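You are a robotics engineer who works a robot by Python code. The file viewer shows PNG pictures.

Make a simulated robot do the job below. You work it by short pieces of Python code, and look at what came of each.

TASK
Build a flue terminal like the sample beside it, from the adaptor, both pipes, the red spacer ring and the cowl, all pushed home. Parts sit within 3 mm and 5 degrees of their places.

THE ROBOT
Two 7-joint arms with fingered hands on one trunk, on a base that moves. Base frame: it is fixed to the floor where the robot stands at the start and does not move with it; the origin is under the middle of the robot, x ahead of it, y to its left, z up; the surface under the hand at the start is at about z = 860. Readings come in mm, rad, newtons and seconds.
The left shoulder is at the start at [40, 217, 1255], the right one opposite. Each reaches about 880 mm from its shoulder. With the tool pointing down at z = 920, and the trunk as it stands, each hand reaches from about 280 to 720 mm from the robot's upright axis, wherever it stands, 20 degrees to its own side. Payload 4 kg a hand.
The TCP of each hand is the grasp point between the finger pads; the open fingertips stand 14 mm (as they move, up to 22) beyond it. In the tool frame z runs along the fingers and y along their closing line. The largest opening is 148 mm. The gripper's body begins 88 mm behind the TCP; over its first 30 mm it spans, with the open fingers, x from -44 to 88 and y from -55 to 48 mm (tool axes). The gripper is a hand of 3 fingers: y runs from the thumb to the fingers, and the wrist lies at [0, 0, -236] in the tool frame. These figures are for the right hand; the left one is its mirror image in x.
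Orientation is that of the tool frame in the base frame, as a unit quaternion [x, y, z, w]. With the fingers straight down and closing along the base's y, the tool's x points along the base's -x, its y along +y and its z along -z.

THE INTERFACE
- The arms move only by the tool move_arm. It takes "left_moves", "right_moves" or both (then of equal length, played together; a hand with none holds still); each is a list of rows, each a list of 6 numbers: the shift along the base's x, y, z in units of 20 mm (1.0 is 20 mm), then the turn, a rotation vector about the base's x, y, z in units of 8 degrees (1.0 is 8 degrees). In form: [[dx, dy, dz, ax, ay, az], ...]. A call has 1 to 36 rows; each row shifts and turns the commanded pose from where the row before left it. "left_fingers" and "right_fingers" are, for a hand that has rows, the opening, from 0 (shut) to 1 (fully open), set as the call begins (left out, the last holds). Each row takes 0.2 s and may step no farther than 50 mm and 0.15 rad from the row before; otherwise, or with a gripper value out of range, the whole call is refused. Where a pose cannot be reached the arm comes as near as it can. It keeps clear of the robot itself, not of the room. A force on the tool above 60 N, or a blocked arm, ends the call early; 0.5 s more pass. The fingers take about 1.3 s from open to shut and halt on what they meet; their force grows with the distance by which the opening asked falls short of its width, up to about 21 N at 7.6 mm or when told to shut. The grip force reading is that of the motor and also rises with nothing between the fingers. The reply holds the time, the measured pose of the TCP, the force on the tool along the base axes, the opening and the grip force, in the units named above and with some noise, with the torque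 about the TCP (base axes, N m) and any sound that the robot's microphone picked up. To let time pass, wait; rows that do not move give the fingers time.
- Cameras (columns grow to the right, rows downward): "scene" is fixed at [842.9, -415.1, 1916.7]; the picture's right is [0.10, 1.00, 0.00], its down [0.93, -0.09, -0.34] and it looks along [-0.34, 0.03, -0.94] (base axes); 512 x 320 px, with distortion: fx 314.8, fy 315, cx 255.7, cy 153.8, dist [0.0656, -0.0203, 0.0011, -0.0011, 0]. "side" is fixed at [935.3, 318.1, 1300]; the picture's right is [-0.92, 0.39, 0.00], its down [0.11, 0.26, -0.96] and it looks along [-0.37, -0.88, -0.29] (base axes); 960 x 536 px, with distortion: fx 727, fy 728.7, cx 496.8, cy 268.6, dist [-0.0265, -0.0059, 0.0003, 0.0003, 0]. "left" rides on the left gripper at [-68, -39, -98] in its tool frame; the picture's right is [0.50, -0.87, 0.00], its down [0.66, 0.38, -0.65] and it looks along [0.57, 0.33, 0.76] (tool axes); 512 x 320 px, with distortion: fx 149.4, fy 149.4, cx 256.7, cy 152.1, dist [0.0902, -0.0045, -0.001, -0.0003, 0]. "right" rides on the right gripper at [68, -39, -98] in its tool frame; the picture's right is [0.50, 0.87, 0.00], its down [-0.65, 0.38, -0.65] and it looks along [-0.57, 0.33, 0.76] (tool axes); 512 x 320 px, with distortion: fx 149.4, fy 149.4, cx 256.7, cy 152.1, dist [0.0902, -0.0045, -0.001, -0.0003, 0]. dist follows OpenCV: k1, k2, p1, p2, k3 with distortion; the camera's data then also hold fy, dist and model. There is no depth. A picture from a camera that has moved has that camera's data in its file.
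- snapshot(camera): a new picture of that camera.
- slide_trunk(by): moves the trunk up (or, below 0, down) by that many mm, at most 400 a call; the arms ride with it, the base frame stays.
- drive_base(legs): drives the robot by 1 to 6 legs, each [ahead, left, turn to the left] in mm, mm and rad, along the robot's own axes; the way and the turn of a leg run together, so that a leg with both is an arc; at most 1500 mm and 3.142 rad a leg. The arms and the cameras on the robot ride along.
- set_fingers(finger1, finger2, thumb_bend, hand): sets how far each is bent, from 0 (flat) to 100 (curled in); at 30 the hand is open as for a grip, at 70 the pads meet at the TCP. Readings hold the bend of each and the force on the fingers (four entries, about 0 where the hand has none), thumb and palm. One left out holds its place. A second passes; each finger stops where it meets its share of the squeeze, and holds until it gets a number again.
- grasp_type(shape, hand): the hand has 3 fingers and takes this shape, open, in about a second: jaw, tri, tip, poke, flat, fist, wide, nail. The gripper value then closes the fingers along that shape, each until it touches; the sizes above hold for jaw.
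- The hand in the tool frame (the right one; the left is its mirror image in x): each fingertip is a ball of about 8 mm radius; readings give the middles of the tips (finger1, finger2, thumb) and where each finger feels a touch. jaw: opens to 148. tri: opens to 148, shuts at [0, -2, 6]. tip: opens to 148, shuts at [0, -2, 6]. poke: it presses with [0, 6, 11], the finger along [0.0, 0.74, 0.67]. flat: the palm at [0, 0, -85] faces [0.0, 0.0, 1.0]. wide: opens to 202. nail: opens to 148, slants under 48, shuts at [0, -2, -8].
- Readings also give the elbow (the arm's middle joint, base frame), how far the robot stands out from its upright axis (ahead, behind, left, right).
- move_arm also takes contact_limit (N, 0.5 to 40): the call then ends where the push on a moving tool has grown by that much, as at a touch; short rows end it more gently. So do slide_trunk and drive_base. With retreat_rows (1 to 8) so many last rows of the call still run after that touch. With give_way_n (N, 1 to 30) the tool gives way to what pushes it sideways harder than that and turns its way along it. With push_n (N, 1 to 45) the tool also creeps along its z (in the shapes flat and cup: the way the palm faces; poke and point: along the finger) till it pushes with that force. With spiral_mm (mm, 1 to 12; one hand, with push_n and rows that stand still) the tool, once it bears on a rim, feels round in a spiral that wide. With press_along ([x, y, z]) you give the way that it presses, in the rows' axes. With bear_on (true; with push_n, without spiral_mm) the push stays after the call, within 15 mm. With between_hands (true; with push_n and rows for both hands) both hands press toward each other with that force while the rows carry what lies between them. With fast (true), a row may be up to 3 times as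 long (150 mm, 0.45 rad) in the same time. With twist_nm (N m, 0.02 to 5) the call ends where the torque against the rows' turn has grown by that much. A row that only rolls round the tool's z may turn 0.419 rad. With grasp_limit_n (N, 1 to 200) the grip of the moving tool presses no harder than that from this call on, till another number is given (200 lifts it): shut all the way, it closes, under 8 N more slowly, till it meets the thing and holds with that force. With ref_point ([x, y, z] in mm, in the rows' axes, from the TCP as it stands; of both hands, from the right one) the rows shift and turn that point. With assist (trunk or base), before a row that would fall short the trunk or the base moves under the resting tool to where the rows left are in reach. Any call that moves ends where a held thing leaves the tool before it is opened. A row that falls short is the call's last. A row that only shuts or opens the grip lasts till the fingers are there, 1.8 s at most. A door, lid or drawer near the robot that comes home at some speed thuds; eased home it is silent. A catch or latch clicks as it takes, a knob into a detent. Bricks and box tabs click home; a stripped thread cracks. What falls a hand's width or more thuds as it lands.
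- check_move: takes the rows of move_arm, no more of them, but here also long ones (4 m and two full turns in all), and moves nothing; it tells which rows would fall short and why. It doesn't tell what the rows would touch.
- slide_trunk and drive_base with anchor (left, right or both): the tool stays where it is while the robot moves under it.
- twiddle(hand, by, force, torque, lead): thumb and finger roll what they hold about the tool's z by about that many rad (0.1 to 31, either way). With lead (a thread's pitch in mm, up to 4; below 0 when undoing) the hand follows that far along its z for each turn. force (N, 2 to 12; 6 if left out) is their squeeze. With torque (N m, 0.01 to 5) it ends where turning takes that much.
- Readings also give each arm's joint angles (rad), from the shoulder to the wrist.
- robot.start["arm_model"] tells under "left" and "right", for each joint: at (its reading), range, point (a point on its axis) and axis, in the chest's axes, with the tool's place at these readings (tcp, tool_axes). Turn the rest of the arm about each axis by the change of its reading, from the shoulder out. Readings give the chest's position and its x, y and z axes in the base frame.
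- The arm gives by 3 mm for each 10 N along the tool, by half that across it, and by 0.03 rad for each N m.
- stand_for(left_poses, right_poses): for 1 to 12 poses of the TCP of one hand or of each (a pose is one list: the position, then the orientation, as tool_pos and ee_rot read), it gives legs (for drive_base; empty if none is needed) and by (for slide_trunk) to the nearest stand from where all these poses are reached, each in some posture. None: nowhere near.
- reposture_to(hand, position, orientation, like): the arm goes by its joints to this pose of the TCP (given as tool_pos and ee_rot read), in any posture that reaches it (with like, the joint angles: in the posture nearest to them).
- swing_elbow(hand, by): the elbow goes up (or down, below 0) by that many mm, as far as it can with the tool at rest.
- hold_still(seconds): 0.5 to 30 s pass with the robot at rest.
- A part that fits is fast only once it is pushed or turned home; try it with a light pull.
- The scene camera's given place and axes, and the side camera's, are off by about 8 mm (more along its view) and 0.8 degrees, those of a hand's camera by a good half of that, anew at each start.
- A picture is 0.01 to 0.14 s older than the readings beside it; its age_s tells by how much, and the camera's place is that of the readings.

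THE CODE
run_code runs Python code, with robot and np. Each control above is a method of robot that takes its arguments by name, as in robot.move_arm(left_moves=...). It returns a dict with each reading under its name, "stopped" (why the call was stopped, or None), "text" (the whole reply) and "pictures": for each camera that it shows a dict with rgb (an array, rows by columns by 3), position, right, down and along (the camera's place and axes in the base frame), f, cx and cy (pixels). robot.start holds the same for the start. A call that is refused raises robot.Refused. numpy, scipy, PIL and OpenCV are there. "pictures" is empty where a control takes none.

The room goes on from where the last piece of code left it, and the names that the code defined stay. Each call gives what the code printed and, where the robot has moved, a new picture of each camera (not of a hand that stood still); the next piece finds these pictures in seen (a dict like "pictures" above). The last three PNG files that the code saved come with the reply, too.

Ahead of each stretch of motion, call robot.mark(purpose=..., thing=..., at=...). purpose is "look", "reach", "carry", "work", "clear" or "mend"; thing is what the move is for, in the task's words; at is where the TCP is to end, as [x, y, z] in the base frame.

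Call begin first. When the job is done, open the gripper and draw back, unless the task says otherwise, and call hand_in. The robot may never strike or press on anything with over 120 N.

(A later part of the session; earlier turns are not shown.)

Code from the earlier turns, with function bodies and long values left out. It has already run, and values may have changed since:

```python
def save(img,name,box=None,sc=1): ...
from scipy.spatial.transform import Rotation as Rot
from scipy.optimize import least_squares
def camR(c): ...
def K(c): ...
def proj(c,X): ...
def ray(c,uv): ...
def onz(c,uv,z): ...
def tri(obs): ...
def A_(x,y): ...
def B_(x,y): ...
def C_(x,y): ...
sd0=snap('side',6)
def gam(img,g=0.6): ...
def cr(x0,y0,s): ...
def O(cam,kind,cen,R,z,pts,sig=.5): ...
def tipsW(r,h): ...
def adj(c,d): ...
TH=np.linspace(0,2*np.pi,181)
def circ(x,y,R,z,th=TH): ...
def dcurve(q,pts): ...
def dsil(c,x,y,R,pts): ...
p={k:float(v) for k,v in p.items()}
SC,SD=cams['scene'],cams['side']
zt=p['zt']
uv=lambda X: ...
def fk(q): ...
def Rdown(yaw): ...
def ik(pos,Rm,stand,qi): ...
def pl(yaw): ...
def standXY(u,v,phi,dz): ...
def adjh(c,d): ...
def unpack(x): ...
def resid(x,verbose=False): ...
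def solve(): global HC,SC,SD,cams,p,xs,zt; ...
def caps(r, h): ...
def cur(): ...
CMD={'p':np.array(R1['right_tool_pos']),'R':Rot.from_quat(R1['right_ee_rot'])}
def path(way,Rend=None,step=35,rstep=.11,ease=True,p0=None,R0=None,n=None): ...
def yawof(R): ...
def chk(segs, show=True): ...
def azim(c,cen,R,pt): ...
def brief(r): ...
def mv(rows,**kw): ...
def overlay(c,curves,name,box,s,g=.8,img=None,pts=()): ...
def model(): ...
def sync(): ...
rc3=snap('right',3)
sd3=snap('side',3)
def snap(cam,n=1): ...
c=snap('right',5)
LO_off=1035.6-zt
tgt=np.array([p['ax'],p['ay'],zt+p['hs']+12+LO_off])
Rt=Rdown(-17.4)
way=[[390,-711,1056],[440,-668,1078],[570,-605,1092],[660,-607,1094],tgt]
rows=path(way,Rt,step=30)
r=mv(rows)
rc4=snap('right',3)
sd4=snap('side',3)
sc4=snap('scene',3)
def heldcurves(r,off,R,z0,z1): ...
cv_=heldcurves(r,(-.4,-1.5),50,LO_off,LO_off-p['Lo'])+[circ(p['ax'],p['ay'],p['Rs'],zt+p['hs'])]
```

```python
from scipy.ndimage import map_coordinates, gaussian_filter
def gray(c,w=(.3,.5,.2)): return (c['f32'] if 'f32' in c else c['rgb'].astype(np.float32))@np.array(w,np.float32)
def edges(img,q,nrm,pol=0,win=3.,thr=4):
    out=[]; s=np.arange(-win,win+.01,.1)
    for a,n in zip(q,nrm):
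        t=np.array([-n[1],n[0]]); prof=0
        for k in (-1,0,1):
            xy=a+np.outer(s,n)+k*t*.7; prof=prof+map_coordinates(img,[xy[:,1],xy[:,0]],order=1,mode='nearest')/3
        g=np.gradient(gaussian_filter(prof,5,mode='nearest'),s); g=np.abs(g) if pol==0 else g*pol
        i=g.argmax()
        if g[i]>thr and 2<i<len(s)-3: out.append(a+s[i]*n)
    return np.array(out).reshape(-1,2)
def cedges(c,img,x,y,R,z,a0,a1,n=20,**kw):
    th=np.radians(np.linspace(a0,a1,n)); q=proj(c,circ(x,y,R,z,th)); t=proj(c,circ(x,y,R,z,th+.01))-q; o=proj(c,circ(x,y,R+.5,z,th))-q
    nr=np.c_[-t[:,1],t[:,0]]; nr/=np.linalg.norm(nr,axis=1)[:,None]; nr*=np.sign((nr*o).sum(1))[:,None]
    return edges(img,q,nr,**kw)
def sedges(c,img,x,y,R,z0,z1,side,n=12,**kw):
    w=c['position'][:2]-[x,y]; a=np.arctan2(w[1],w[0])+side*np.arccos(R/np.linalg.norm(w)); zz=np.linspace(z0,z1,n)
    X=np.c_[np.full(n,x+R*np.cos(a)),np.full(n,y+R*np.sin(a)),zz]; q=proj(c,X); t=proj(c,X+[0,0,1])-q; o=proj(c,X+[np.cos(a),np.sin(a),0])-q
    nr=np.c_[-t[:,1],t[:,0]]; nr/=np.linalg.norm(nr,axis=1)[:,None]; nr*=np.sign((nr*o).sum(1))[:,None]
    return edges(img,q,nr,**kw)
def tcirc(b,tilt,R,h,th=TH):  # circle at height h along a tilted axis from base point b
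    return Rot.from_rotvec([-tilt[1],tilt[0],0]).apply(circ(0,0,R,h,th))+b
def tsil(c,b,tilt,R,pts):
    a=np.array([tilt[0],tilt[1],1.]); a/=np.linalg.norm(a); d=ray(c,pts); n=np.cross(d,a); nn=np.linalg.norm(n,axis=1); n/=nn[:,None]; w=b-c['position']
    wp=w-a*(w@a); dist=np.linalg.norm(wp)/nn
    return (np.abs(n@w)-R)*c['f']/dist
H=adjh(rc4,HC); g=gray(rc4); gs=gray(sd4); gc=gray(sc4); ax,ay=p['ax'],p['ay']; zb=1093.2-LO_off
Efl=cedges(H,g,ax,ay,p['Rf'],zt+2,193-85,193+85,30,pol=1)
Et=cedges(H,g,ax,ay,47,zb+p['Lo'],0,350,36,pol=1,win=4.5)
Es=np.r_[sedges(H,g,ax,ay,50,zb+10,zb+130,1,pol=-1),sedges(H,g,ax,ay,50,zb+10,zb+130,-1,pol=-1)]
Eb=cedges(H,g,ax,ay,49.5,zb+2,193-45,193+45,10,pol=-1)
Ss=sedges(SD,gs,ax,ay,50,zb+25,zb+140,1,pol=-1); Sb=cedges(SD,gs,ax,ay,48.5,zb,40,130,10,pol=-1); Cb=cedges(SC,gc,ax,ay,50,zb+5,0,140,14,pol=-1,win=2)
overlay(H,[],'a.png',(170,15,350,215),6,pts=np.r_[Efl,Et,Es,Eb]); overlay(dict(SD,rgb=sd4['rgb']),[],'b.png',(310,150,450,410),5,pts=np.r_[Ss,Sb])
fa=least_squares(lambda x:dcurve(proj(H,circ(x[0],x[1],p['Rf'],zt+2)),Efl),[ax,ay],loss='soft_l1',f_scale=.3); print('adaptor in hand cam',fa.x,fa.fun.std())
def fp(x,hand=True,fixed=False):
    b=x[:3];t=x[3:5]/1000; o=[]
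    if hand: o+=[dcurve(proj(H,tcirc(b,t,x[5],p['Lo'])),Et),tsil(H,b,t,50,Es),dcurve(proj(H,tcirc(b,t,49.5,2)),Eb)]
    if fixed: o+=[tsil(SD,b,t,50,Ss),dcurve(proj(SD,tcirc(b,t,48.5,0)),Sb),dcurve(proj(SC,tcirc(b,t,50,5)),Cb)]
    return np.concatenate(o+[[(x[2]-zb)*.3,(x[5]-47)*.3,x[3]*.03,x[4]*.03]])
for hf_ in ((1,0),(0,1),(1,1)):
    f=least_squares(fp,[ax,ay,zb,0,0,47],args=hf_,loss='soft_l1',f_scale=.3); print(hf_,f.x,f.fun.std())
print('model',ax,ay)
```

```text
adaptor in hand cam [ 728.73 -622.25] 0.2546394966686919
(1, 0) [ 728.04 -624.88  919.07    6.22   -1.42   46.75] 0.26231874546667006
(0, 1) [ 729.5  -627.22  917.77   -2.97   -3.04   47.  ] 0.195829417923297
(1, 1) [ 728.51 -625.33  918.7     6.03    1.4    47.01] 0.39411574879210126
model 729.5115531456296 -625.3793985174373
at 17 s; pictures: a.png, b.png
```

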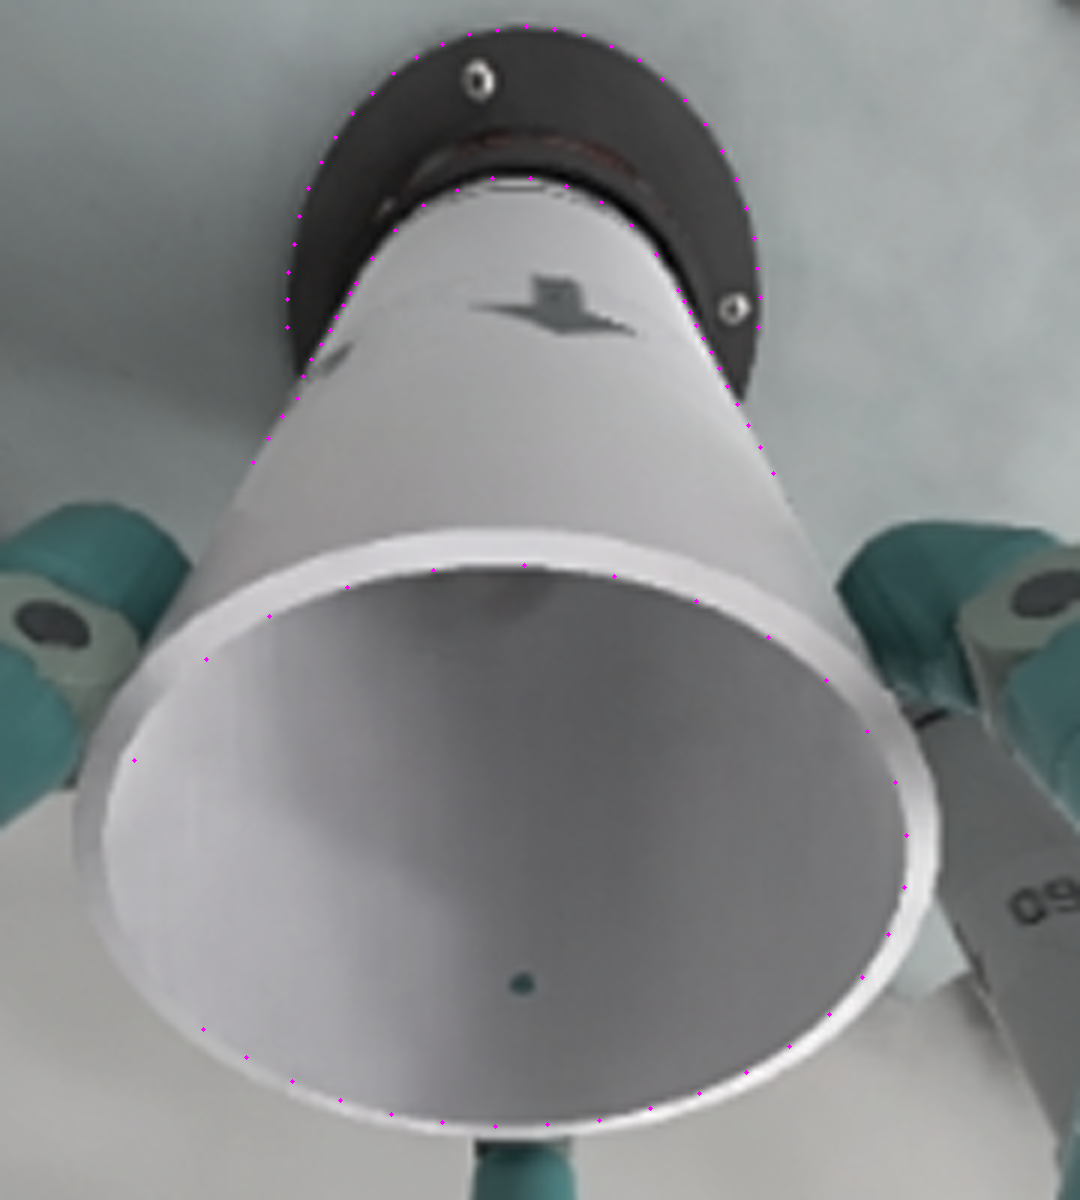

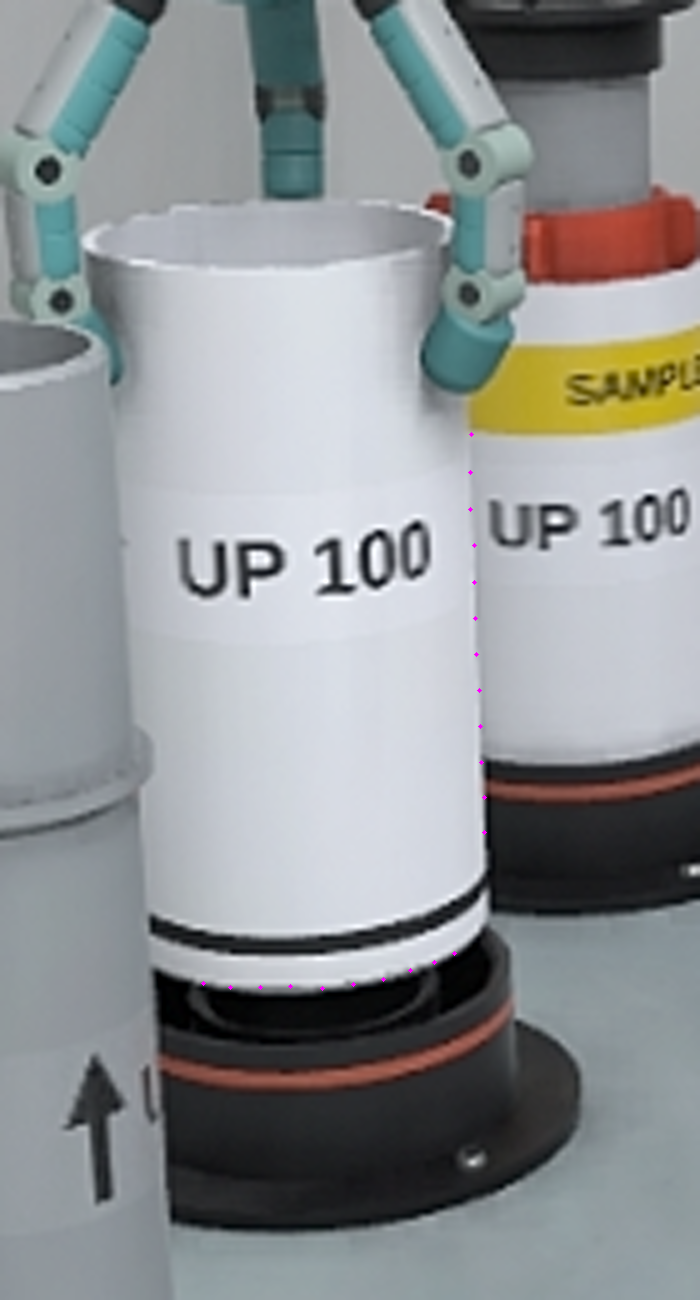

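```python
sync(); P0=CMD['p'].copy()
robot.mark(purpose='work',thing='white outer pipe',at=[730.2,-623.1,1042.])
rows=[[.2/20,1.1/20,-4/20,0,0,0]]*2+[[0,0,-4.4/20,0,0,0]]*10
r=mv(rows,contact_limit=12)
print('bottom above table',r['right_tool_pos'][2]-LO_off-zt)
```

```text
stopped None | t 19.8 pos [730.3, -621.6, 1042.0] yaw -17.4 ztilt(mrad) [ 5.3 -4.9] F [-0.2, -2.2, 4.6] M [0.02, 0.05, 0.04] gap 92.0 gripF 21.0
   q [-0.333, 2.121, -0.845, 1.445, -0.674, 0.827, 1.381] elbow [534.0, -547.3, 1473.2] chest [150.0, -157.9, 1315.1] ff [18.0, 19.9, 0.0, 0.1, 21.6, 0.0] tips [[45.0, 26.3, 6.3], [-46.6, 26.0, 5.6], [-0.4, -56.9, 6.6]]
   >> right_touch: [[40.6, 23.6, 6.4], [-43.0, 24.9, 6.0], [-0.3, -52.5, 6.2]]
   >> right joints allow a turn about the tool's z of: [2.793, -4.538]
   >> heard: snap
bottom above table 6.400000000000091
at 20 s; pictures: scene, right, side
```

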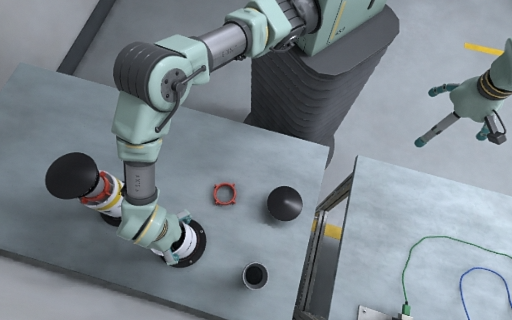

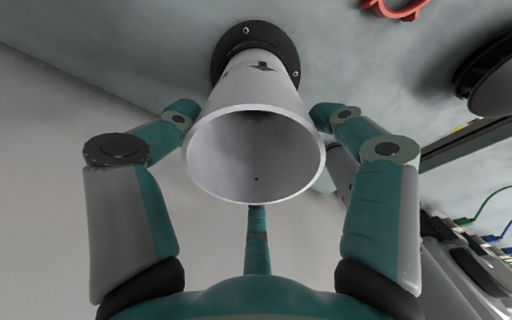

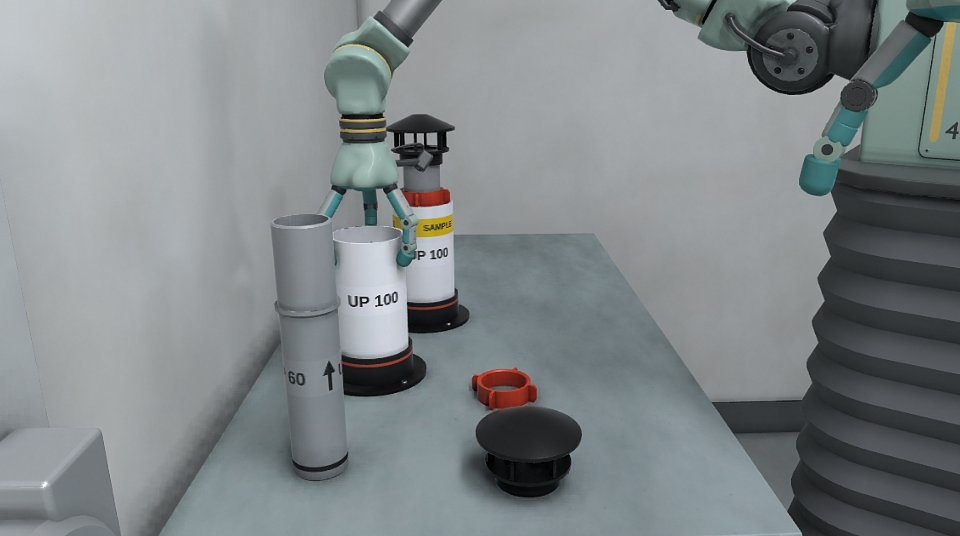

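```python
r=mv([[0,-.3/20,-1.3/20,0,0,0]]*4,contact_limit=16); zp=r['right_tool_pos'][2]; Fp=r['right_ft_force'][2]
up=(Fp+7)*.33
r=mv([[0,0,up/20/4,0,0,0]]*4+[[0]*6]*2)
```

```text
stopped None | t 21.0 pos [730.3, -622.0, 1042.4] yaw -17.4 ztilt(mrad) [ 5.6 -2.9] F [-1.6, -0.3, 11.8] M [-0.03, 0.07, -0.04] gap 91.9 gripF 21.6
   q [-0.337, 2.112, -0.841, 1.431, -0.674, 0.834, 1.372] elbow [532.7, -553.5, 1467.9] chest [149.9, -157.6, 1314.4] ff [18.9, 19.2, 0.1, 0.1, 20.7, 0.0] tips [[45.0, 26.3, 6.3], [-47.4, 26.1, 5.0], [-0.4, -56.9, 6.6]]
   >> right_touch: [[41.0, 23.7, 5.5], [-43.5, 24.2, 5.5], [-0.5, -52.2, 6.0]]
   >> right joints allow a turn about the tool's z of: [2.618, -4.538]
stopped None | t 22.6 pos [731.2, -620.9, 1042.1] yaw -17.6 ztilt(mrad) [2.3 1.7] F [0.1, 1.4, -0.7] M [-0.05, -0.05, -0.11] gap 91.7 gripF 20.9
   q [-0.33, 2.119, -0.848, 1.44, -0.67, 0.834, 1.374] elbow [530.8, -550.0, 1469.8] chest [151.5, -158.8, 1314.4] ff [19.4, 19.2, 0.1, 0.1, 19.9, 0.0] tips [[45.0, 26.3, 6.3], [-47.1, 27.4, 5.9], [-0.4, -56.9, 6.6]]
   >> right_mean force: [-0.29, 0.08, 1.46]
   >> right_touch: [[40.6, 22.6, 6.6], [-42.8, 23.9, 5.5], [-0.2, -51.8, 5.9]]
   >> right joints allow a turn about the tool's z of: [2.793, -4.538]
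at 23 s; pictures: scene, side
```

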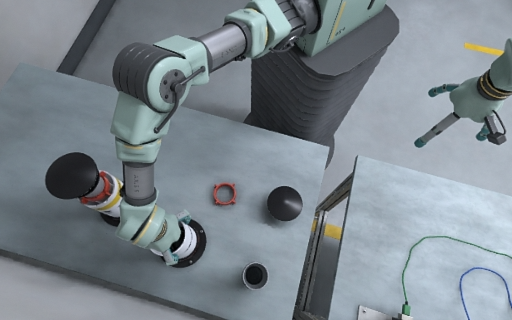

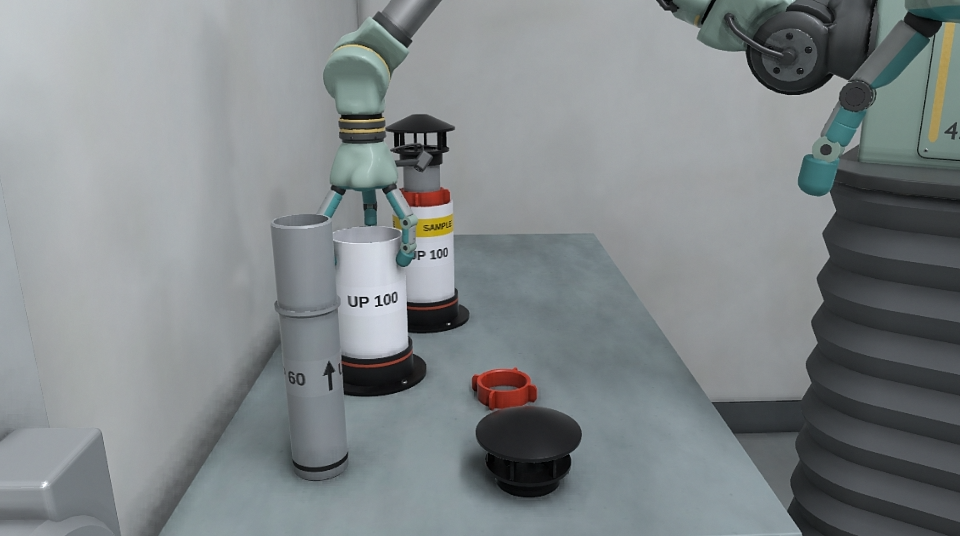

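```python
r=mv([[0,0,1.3/20,0,0,0]]*3+[[0]*6]*2)
sd5=snap('side',3)
overlay(dict(SD,rgb=sd5['rgb']),[circ(ax,ay,50,zt+p['s_o']),circ(ax,ay,p['Rs'],zt+p['hs'])],'b.png',(310,190,450,410),6)
```

```text
stopped None | t 23.6 pos [731.0, -622.4, 1042.9] yaw -17.5 ztilt(mrad) [0. 0.] F [-0.4, 0.0, -6.7] M [-0.02, 0.02, 0.01] gap 91.8 gripF 21.2
   q [-0.323, 2.124, -0.853, 1.447, -0.67, 0.838, 1.372] elbow [532.4, -552.7, 1471.4] chest [153.3, -160.6, 1314.6] ff [19.2, 19.0, 0.0, 0.0, 20.2, 0.1] tips [[45.8, 25.5, 5.9], [-46.3, 27.2, 5.8], [-0.4, -56.9, 6.6]]
   >> right_mean force: [-0.15, -0.21, -6.5]
   >> right_touch: [[42.0, 21.6, 6.5], [-42.3, 24.3, 6.5], [0.9, -51.5, 5.2]]
   >> right joints allow a turn about the tool's z of: [2.793, -4.538]
at 24 s; pictures: scene, side, b.png
```

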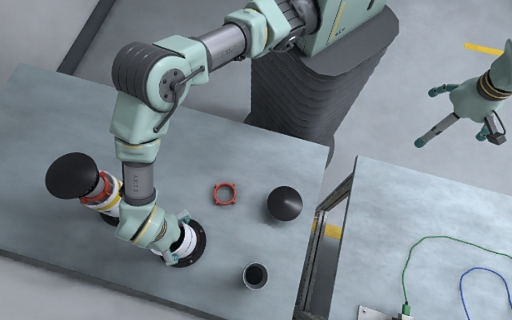

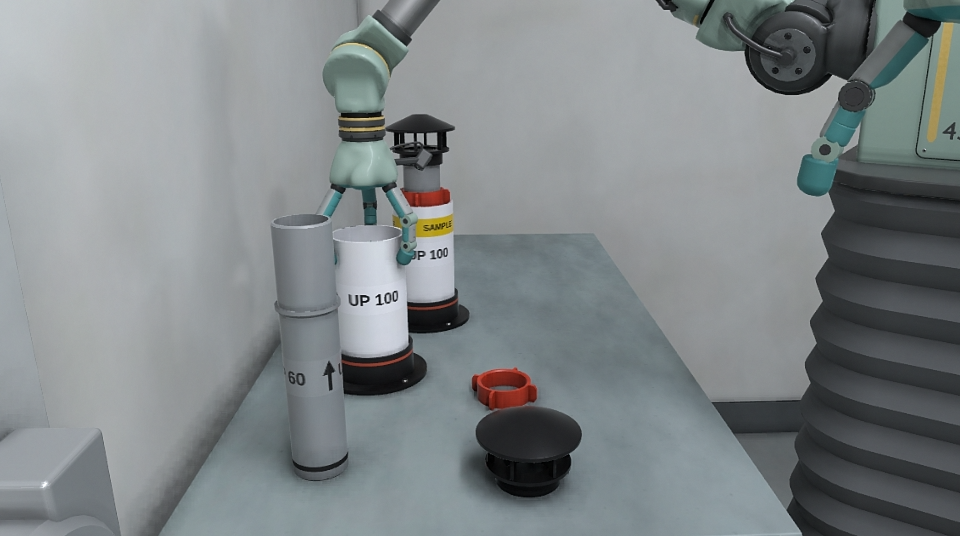

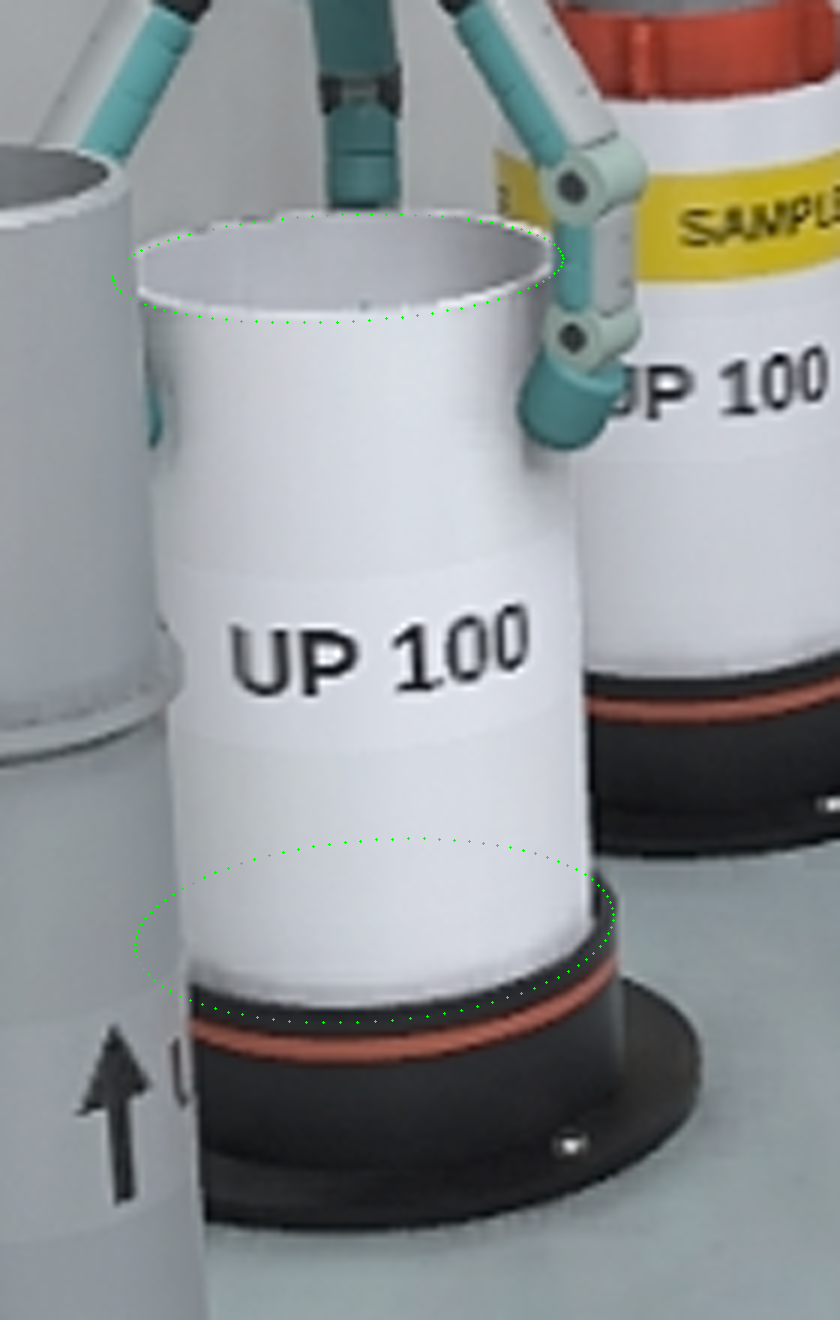

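```python
r=mv([[0,0,-1.3/20,0,0,0]]*3+[[0]*6]*2)
ix,iy=p['ix'],p['iy']
robot.mark(purpose='clear',thing='white outer pipe',at=[731.,-622.,1100.])
r=mv([[0]*6],right_fingers=0.86); R6=r
sd6=snap('side',3); rc6=snap('right',3)
overlay(dict(SD,rgb=sd6['rgb']),[circ(ax,ay,50,zt+p['s_o']),circ(ax,ay,p['Rs'],zt+p['hs']),circ(ax,ay,p['Rf'],zt)],'b.png',(310,190,450,410),6)
overlay(adjh(rc6,HC),[circ(ax,ay,50,zt+p['s_o']),circ(ax,ay,p['Rf'],zt+2)],'a.png',(170,10,350,215),6)
```

```text
stopped None | t 24.7 pos [730.0, -622.3, 1041.0] yaw -17.5 ztilt(mrad) [ 2.  -0.3] F [1.1, -0.4, 0.0] M [0.0, 0.03, 0.02] gap 91.8 gripF 21.1
   q [-0.328, 2.121, -0.85, 1.445, -0.67, 0.833, 1.374] elbow [532.5, -550.6, 1470.1] chest [151.4, -160.0, 1315.5] ff [18.1, 19.8, 0.1, 0.0, 20.8, 0.0] tips [[44.5, 24.5, 5.5], [-47.4, 27.6, 5.3], [-0.4, -56.9, 6.6]]
   >> right_mean force: [1.25, -1.27, -0.91]
   >> right_touch: [[41.8, 23.2, 6.0], [-42.6, 23.8, 5.6], [-0.5, -51.8, 5.9]]
   >> right joints allow a turn about the tool's z of: [2.793, -4.538]
stopped None | t 26.8 pos [729.8, -622.3, 1041.0] yaw -17.5 ztilt(mrad) [0. 0.] F [-0.9, -0.3, 0.0] M [0.02, 0.0, 0.04] gap 125.7 gripF 0.0
   q [-0.33, 2.117, -0.848, 1.443, -0.67, 0.833, 1.374] elbow [529.3, -551.7, 1472.6] chest [151.0, -159.7, 1315.5] ff [0.1, 0.1, 0.1, 0.0, 0.0, 0.1] tips [[61.1, 36.0, 5.2], [-61.9, 36.1, 5.9], [0.6, -71.2, 5.2]]
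   >> right_mean force: [0.32, -0.1, 0.31]
   >> right joints allow a turn about the tool's z of: [2.793, -4.538]
at 27 s; pictures: scene, right, side, b.png, a.png
```

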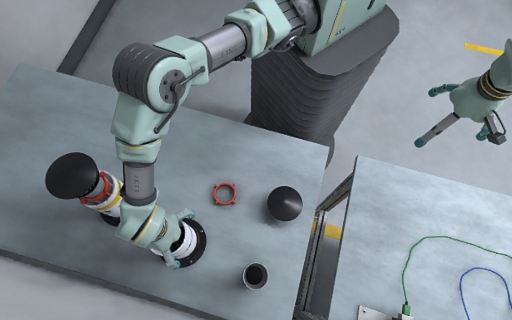

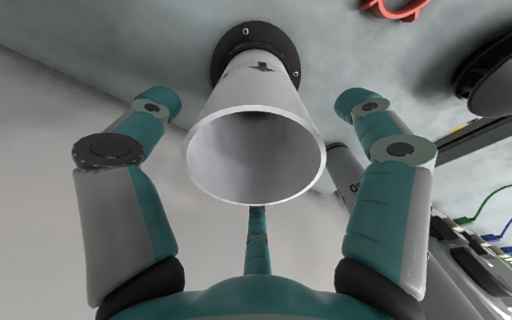

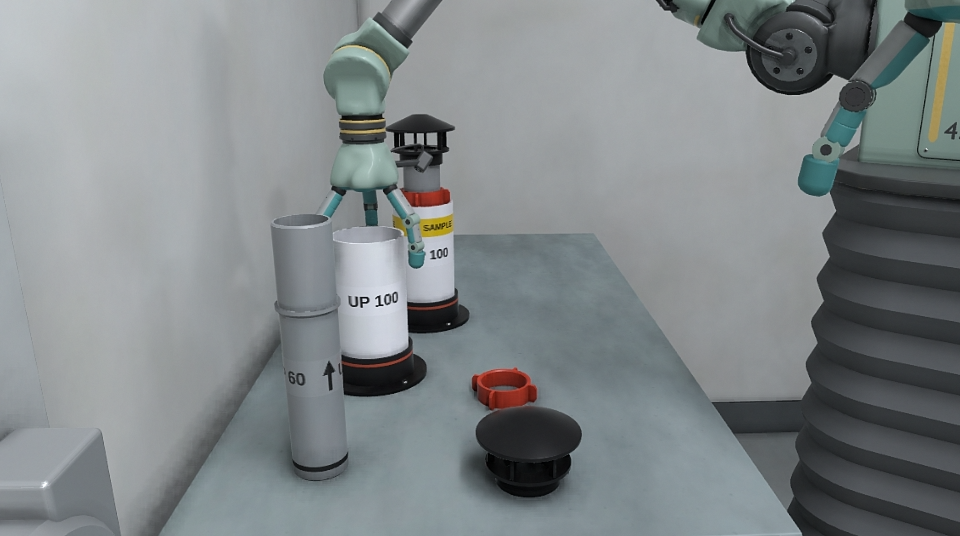

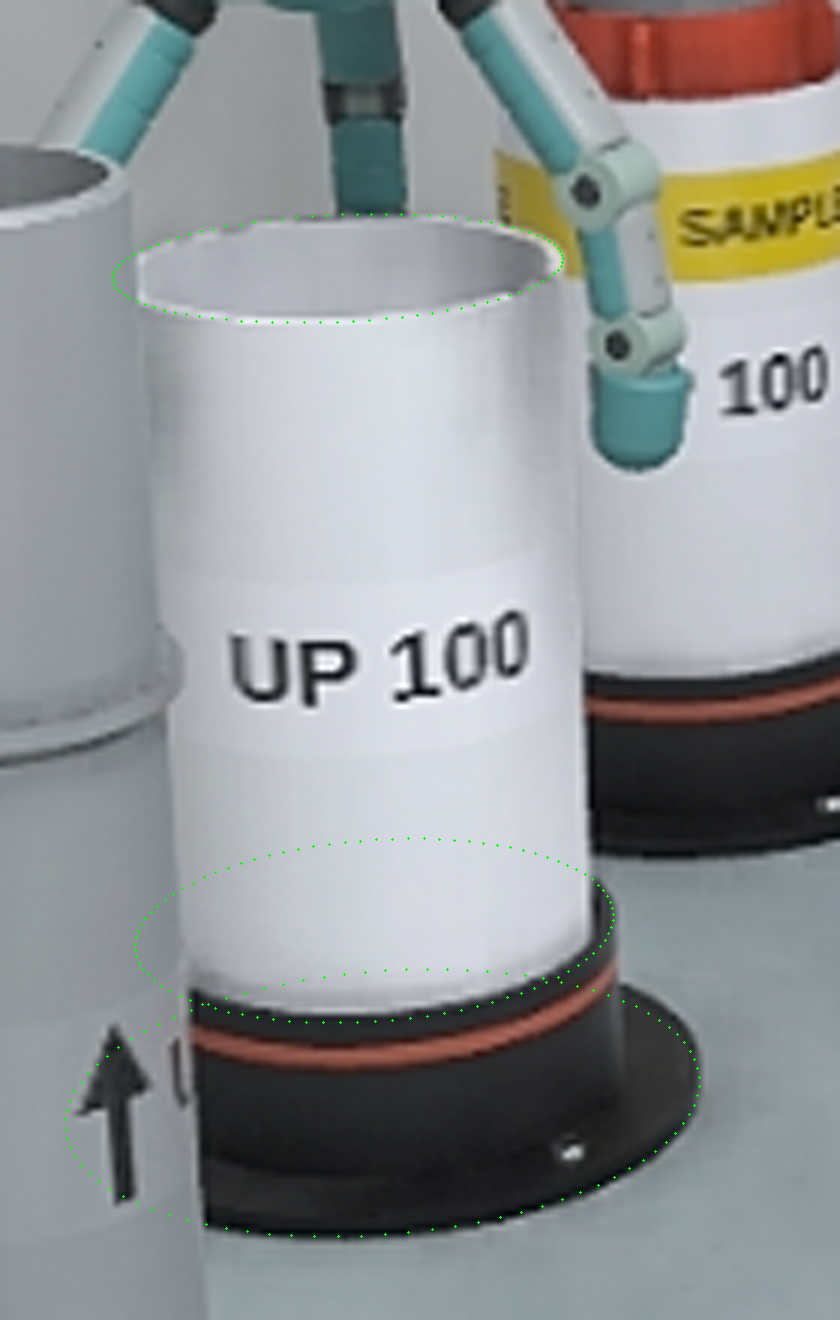

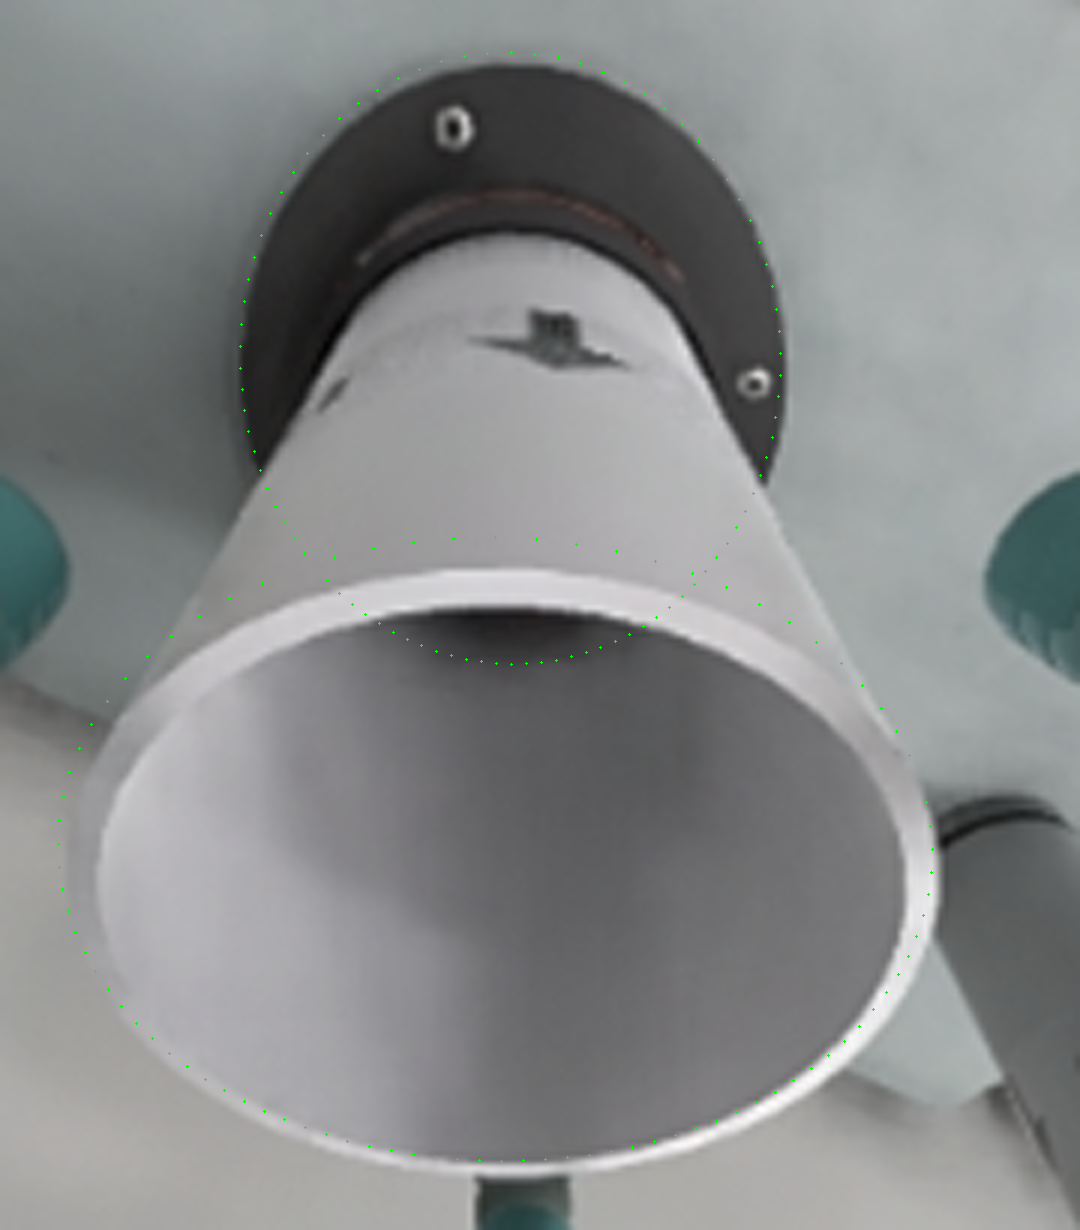

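```python
AXY=np.array([730.3,-623.9])
CMD['p']=np.array([729.9,-622.3,1041.]); CMD['R']=Rot.from_quat(r['right_ee_rot'])
way=[[730,-622,1085],[742,-600,1130],[785,-520,1168],[ix,iy,1172]]
rows=path(way,Rdown(-10),step=32); print(robot.check_move(right_moves=rows)['text'])
robot.mark(purpose='reach',thing='grey inner pipe',at=[ix,iy,zt+p['Li']-52])
r=mv(rows); R7=r
rc7=snap('right',3); sd7=snap('side',3); sc7=snap('scene',3)
overlay(adjh(rc7,HC),[circ(ix,iy,p['Rii'],zt+p['Li']),circ(ix,iy,30,zt)],'a.png',(190,20,330,180),7)
```

```text
every row is in reach
right fingertips at the last pose, as now bent (base frame): [[788.0, -362.0, 1166.0], [911.0, -384.0, 1166.0], [831.0, -479.0, 1166.0]]
stopped None | t 29.9 pos [843.9, -409.6, 1173.2] yaw -10.1 ztilt(mrad) [ 1.5 -6.2] F [-0.3, 0.1, 0.4] M [-0.03, -0.01, 0.03] gap 125.7 gripF 0.0
   q [-0.607, 2.395, -0.199, 1.262, -0.876, 1.286, 1.564] elbow [579.4, -441.8, 1516.1] chest [150.6, -157.7, 1315.2] ff [0.0, 0.0, 0.0, 0.0, 0.0, 0.0] tips [[61.1, 36.0, 5.2], [-61.9, 36.1, 5.9], [0.6, -71.2, 5.2]]
   >> right joints allow a turn about the tool's z of: [1.571, -4.712]
at 30 s; pictures: scene, right, side, a.png
```

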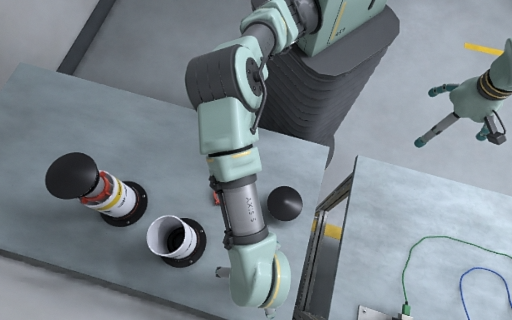

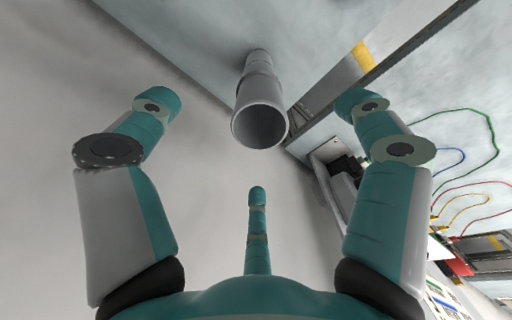

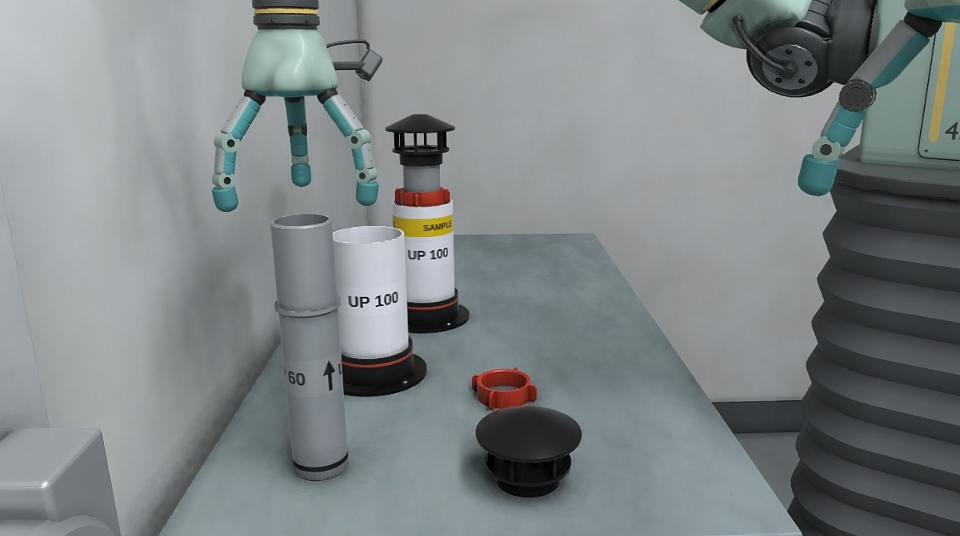

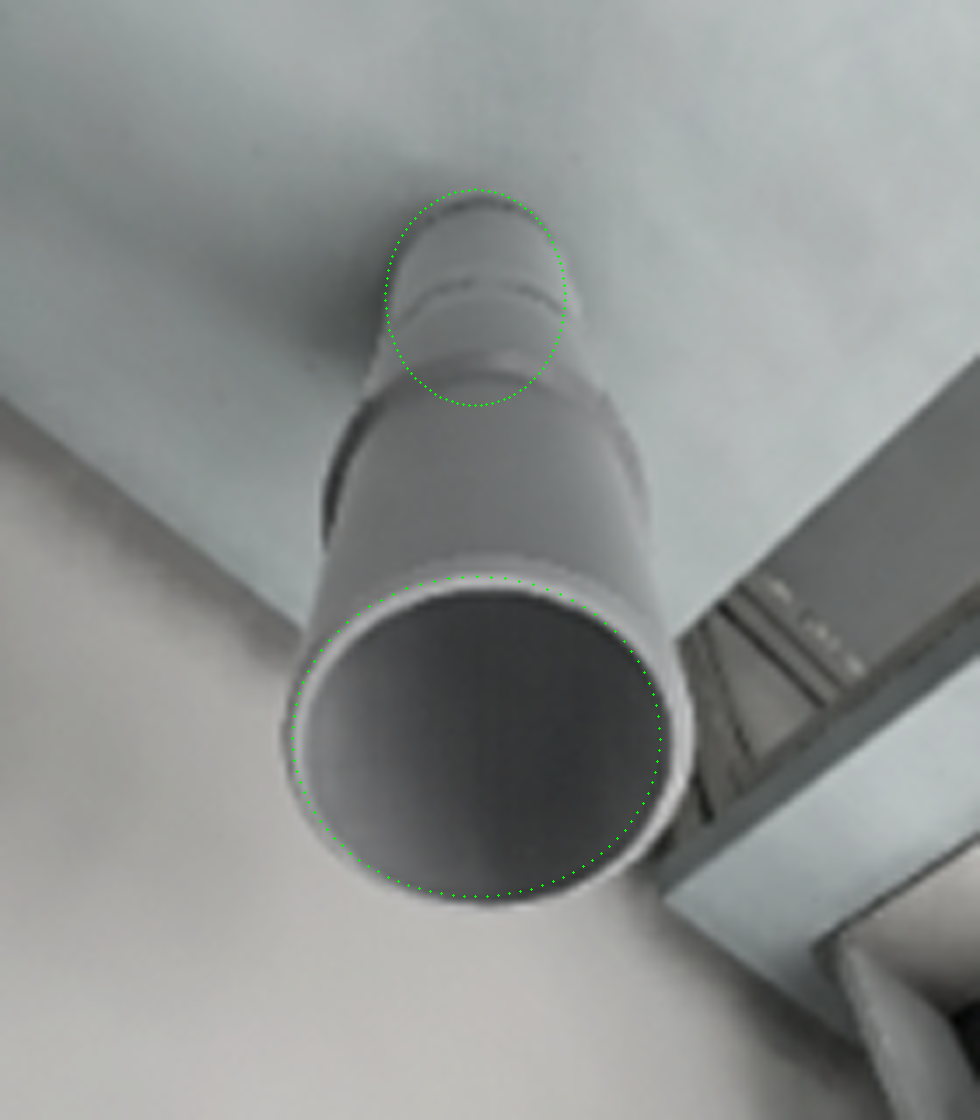

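```python
H=adjh(rc7,HC); g=gray(rc7)
E=cedges(H,g,ix+.8,iy+1.2,p['Rii'],zt+p['Li'],0,350,36,pol=1,win=2.5)
f=least_squares(lambda x:np.r_[dcurve(proj(H,circ(x[0],x[1],x[3],x[2])),E),(x[3]-26.5)*2,(x[2]-zt-p['Li'])*.5],[ix,iy,zt+p['Li'],26.5],loss='soft_l1',f_scale=.3); print(f.x,f.fun.std(),len(E))
sync(); tg=np.array([f.x[0]*.7+ix*.3,f.x[1]*.7+iy*.3+.3,zt+p['Li']-52])
CMD['R']=Rot.from_rotvec([.002,0,0])*CMD['R']  # half trust in the noisy tilt reading
print((CMD['R'].as_matrix()[:2,2]*1000))
r=mv(path([tg],Rdown(-10),step=25),right_fingers=0.62)
```

```text
[ 844.33 -405.75 1139.94   26.56] 0.6795737423503935 36
[ 1.46 -4.15]
stopped None | t 31.7 pos [845.0, -404.9, 1086.0] yaw -10.0 ztilt(mrad) [-2.   0.2] F [-0.2, -0.4, -0.1] M [-0.01, 0.01, 0.02] gap 90.1 gripF 0.1
   q [-0.768, 2.334, -0.14, 1.307, -0.84, 1.072, 1.663] elbow [602.8, -437.1, 1476.3] chest [150.8, -157.7, 1315.2] ff [0.0, 0.0, 0.1, 0.0, 0.0, 0.0] tips [[47.0, 26.8, 6.0], [-46.6, 27.4, 6.3], [-0.1, -53.3, 5.3]]
   >> right joints allow a turn about the tool's z of: [1.571, -4.712]
at 32 s; pictures: scene, right, side
```

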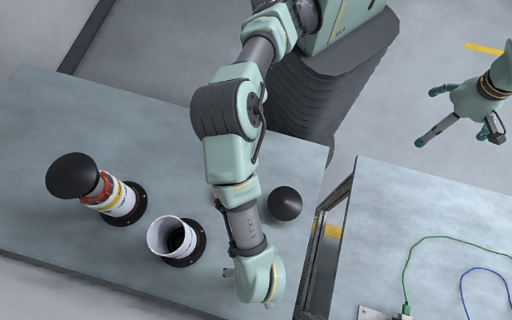

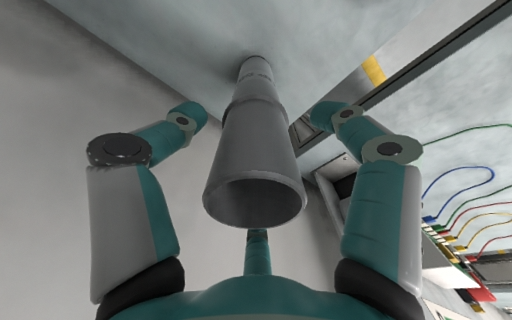

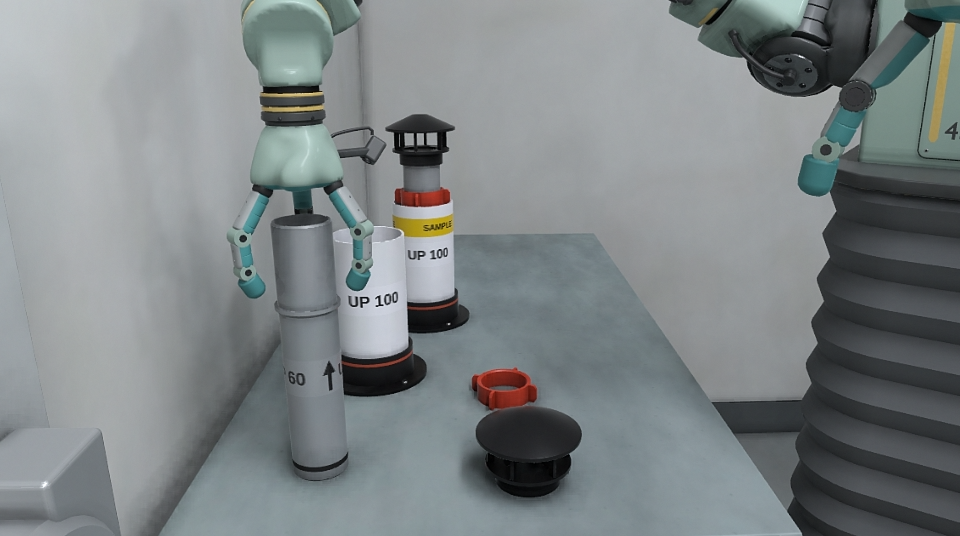

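```python
R8=r; rc8=snap('right',3)
def toolcam(c,r):
    # hand camera expressed in the tool frame (free of pose noise)
    c=adjh(c,HC); Rm=Rot.from_quat(r['right_ee_rot']); d=dict(c)
    d['position']=Rm.inv().apply(c['position']-np.array(r['right_tool_pos']))
    d['right'],d['down'],d['along']=Rm.inv().apply(camR(c)); return d
TC=toolcam(rc8,R8); print(TC['position'],camR(TC), toolcam(rc7,R7)['position'])
# "upright tool frame": tool frame turned so that z points up (x=-tool x, y=tool y)
FL=np.diag([-1.,1,-1])
def upcam(c):
    d=dict(c); d['position']=FL@TC['position']; d['right'],d['down'],d['along']=camR(TC)@FL; return d
H=upcam(rc8); g=gray(rc8)
x=[0,-1,53,26.5]
for it in range(3):
    E=cedges(H,g,x[0],x[1],x[3],x[2],0,350,36,pol=1,win=4-it)
    f=least_squares(lambda x:np.r_[dcurve(proj(H,circ(x[0],x[1],x[3],x[2])),E),(x[3]-26.6)*2],x,loss='soft_l1',f_scale=.3); x=f.x; print(x,f.fun.std(),len(E))
overlay(H,[circ(x[0],x[1],30,x[2]-p['Li']),circ(x[0],x[1],30,x[2]-3)],'a.png',(150,40,370,240),6,pts=E)
```

```text
[ 71.45 -40.71 -98.92] [[ 0.5   0.87 -0.  ]
 [-0.65  0.37 -0.66]
 [-0.57  0.33  0.75]] [ 70.94 -40.18 -97.11]
[-1.16 -1.89 55.57 26.6 ] 0.3821118149941576 31
[-1.7  -2.65 56.06 26.6 ] 0.4837794946503444 33
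[-1.65 -2.6  56.04 26.6 ] 0.4746690326623048 32
at 32 s; pictures: a.png
```

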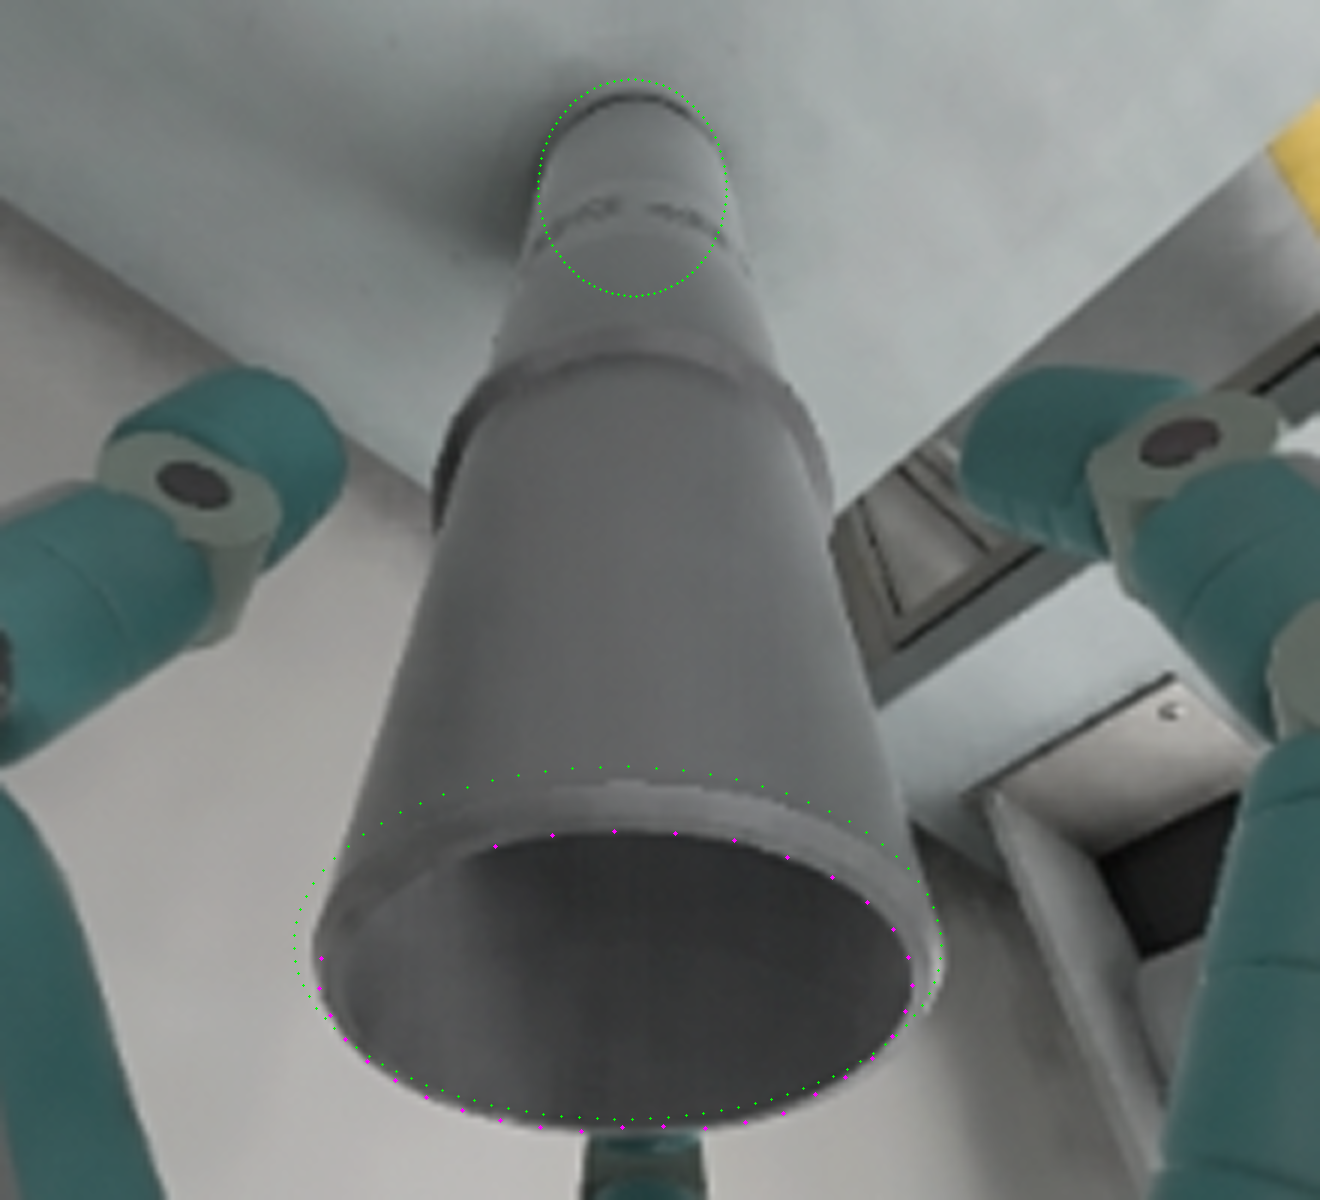

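```python
Rn=np.array([[.4997,.8662,0],[-.6547,.3777,-.6547],[-.5671,.3272,.7559]])
TC=adjh(dict(rc8,position=np.array([68,-39,-98.]),right=Rn[0],down=Rn[1],along=Rn[2]),HC); print(TC['position'])
r=mv([[0]*6],right_fingers=0.0); R9=r
sd9=snap('side',3); rc9=snap('right',3)
def silfit(c,img,x,y,R,z0,z1,sides=(1,-1),n=24,win=3.):
    E=np.concatenate([sedges(c,img,x,y,R,z0,z1,s,n=n,win=win,thr=1.5) for s in sides])
    w=np.array([x,y])-c['position'][:2]; lat=np.array([-w[1],w[0]])/np.linalg.norm(w)
    def fn(v): return tsil(c,np.r_[np.array([x,y])+lat*v[0],z0],lat*v[1]/1000,v[2],E)
    f=least_squares(lambda v:np.r_[fn(v),(v[2]-R)*2],[0,0,R],loss='soft_l1',f_scale=.3)
    return f.x,lat,f.fun.std(),E
for c in (sd0,sd7,sd9): print(silfit(SD,gray(c),ix,iy,30,zt+5,zt+270)[:3])
save(np.hstack([sd7['rgb'][190:490,220:390],sd9['rgb'][190:490,220:390]]),'b.png',None,4)
```

```text
[ 71.31 -40.52 -97.27]
stopped None | t 33.6 pos [845.1, -405.1, 1085.7] yaw -10.0 ztilt(mrad) [0. 0.] F [0.8, -0.1, 0.6] M [0.06, -0.05, 0.0] gap 54.0 gripF 21.6
   q [-0.77, 2.334, -0.14, 1.307, -0.84, 1.072, 1.663] elbow [602.8, -437.1, 1476.3] chest [150.9, -157.8, 1315.1] ff [14.9, 16.1, 0.0, 0.0, 16.1, 0.0] tips [[28.9, 17.3, 5.6], [-29.8, 17.9, 5.5], [-0.1, -34.4, 6.5]]
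   >> right_mean force: [0.2, 0.13, 0.26]
   >> right_touch: [[24.2, 13.7, 5.4], [-26.4, 15.7, 6.1], [-1.3, -30.0, 6.3]]
   >> right joints allow a turn about the tool's z of: [1.571, -4.712]
(array([ 0.11, -0.43, 29.78]), array([ 0.99, -0.13]), np.float64(0.6278435274579657))
(array([ 0.22, -0.23, 29.78]), array([ 0.99, -0.13]), np.float64(0.6976854453008408))
(array([-0.28,  3.78, 29.82]), array([ 0.99, -0.13]), np.float64(0.876029868549753))
at 34 s; pictures: scene, right, side, b.png
```

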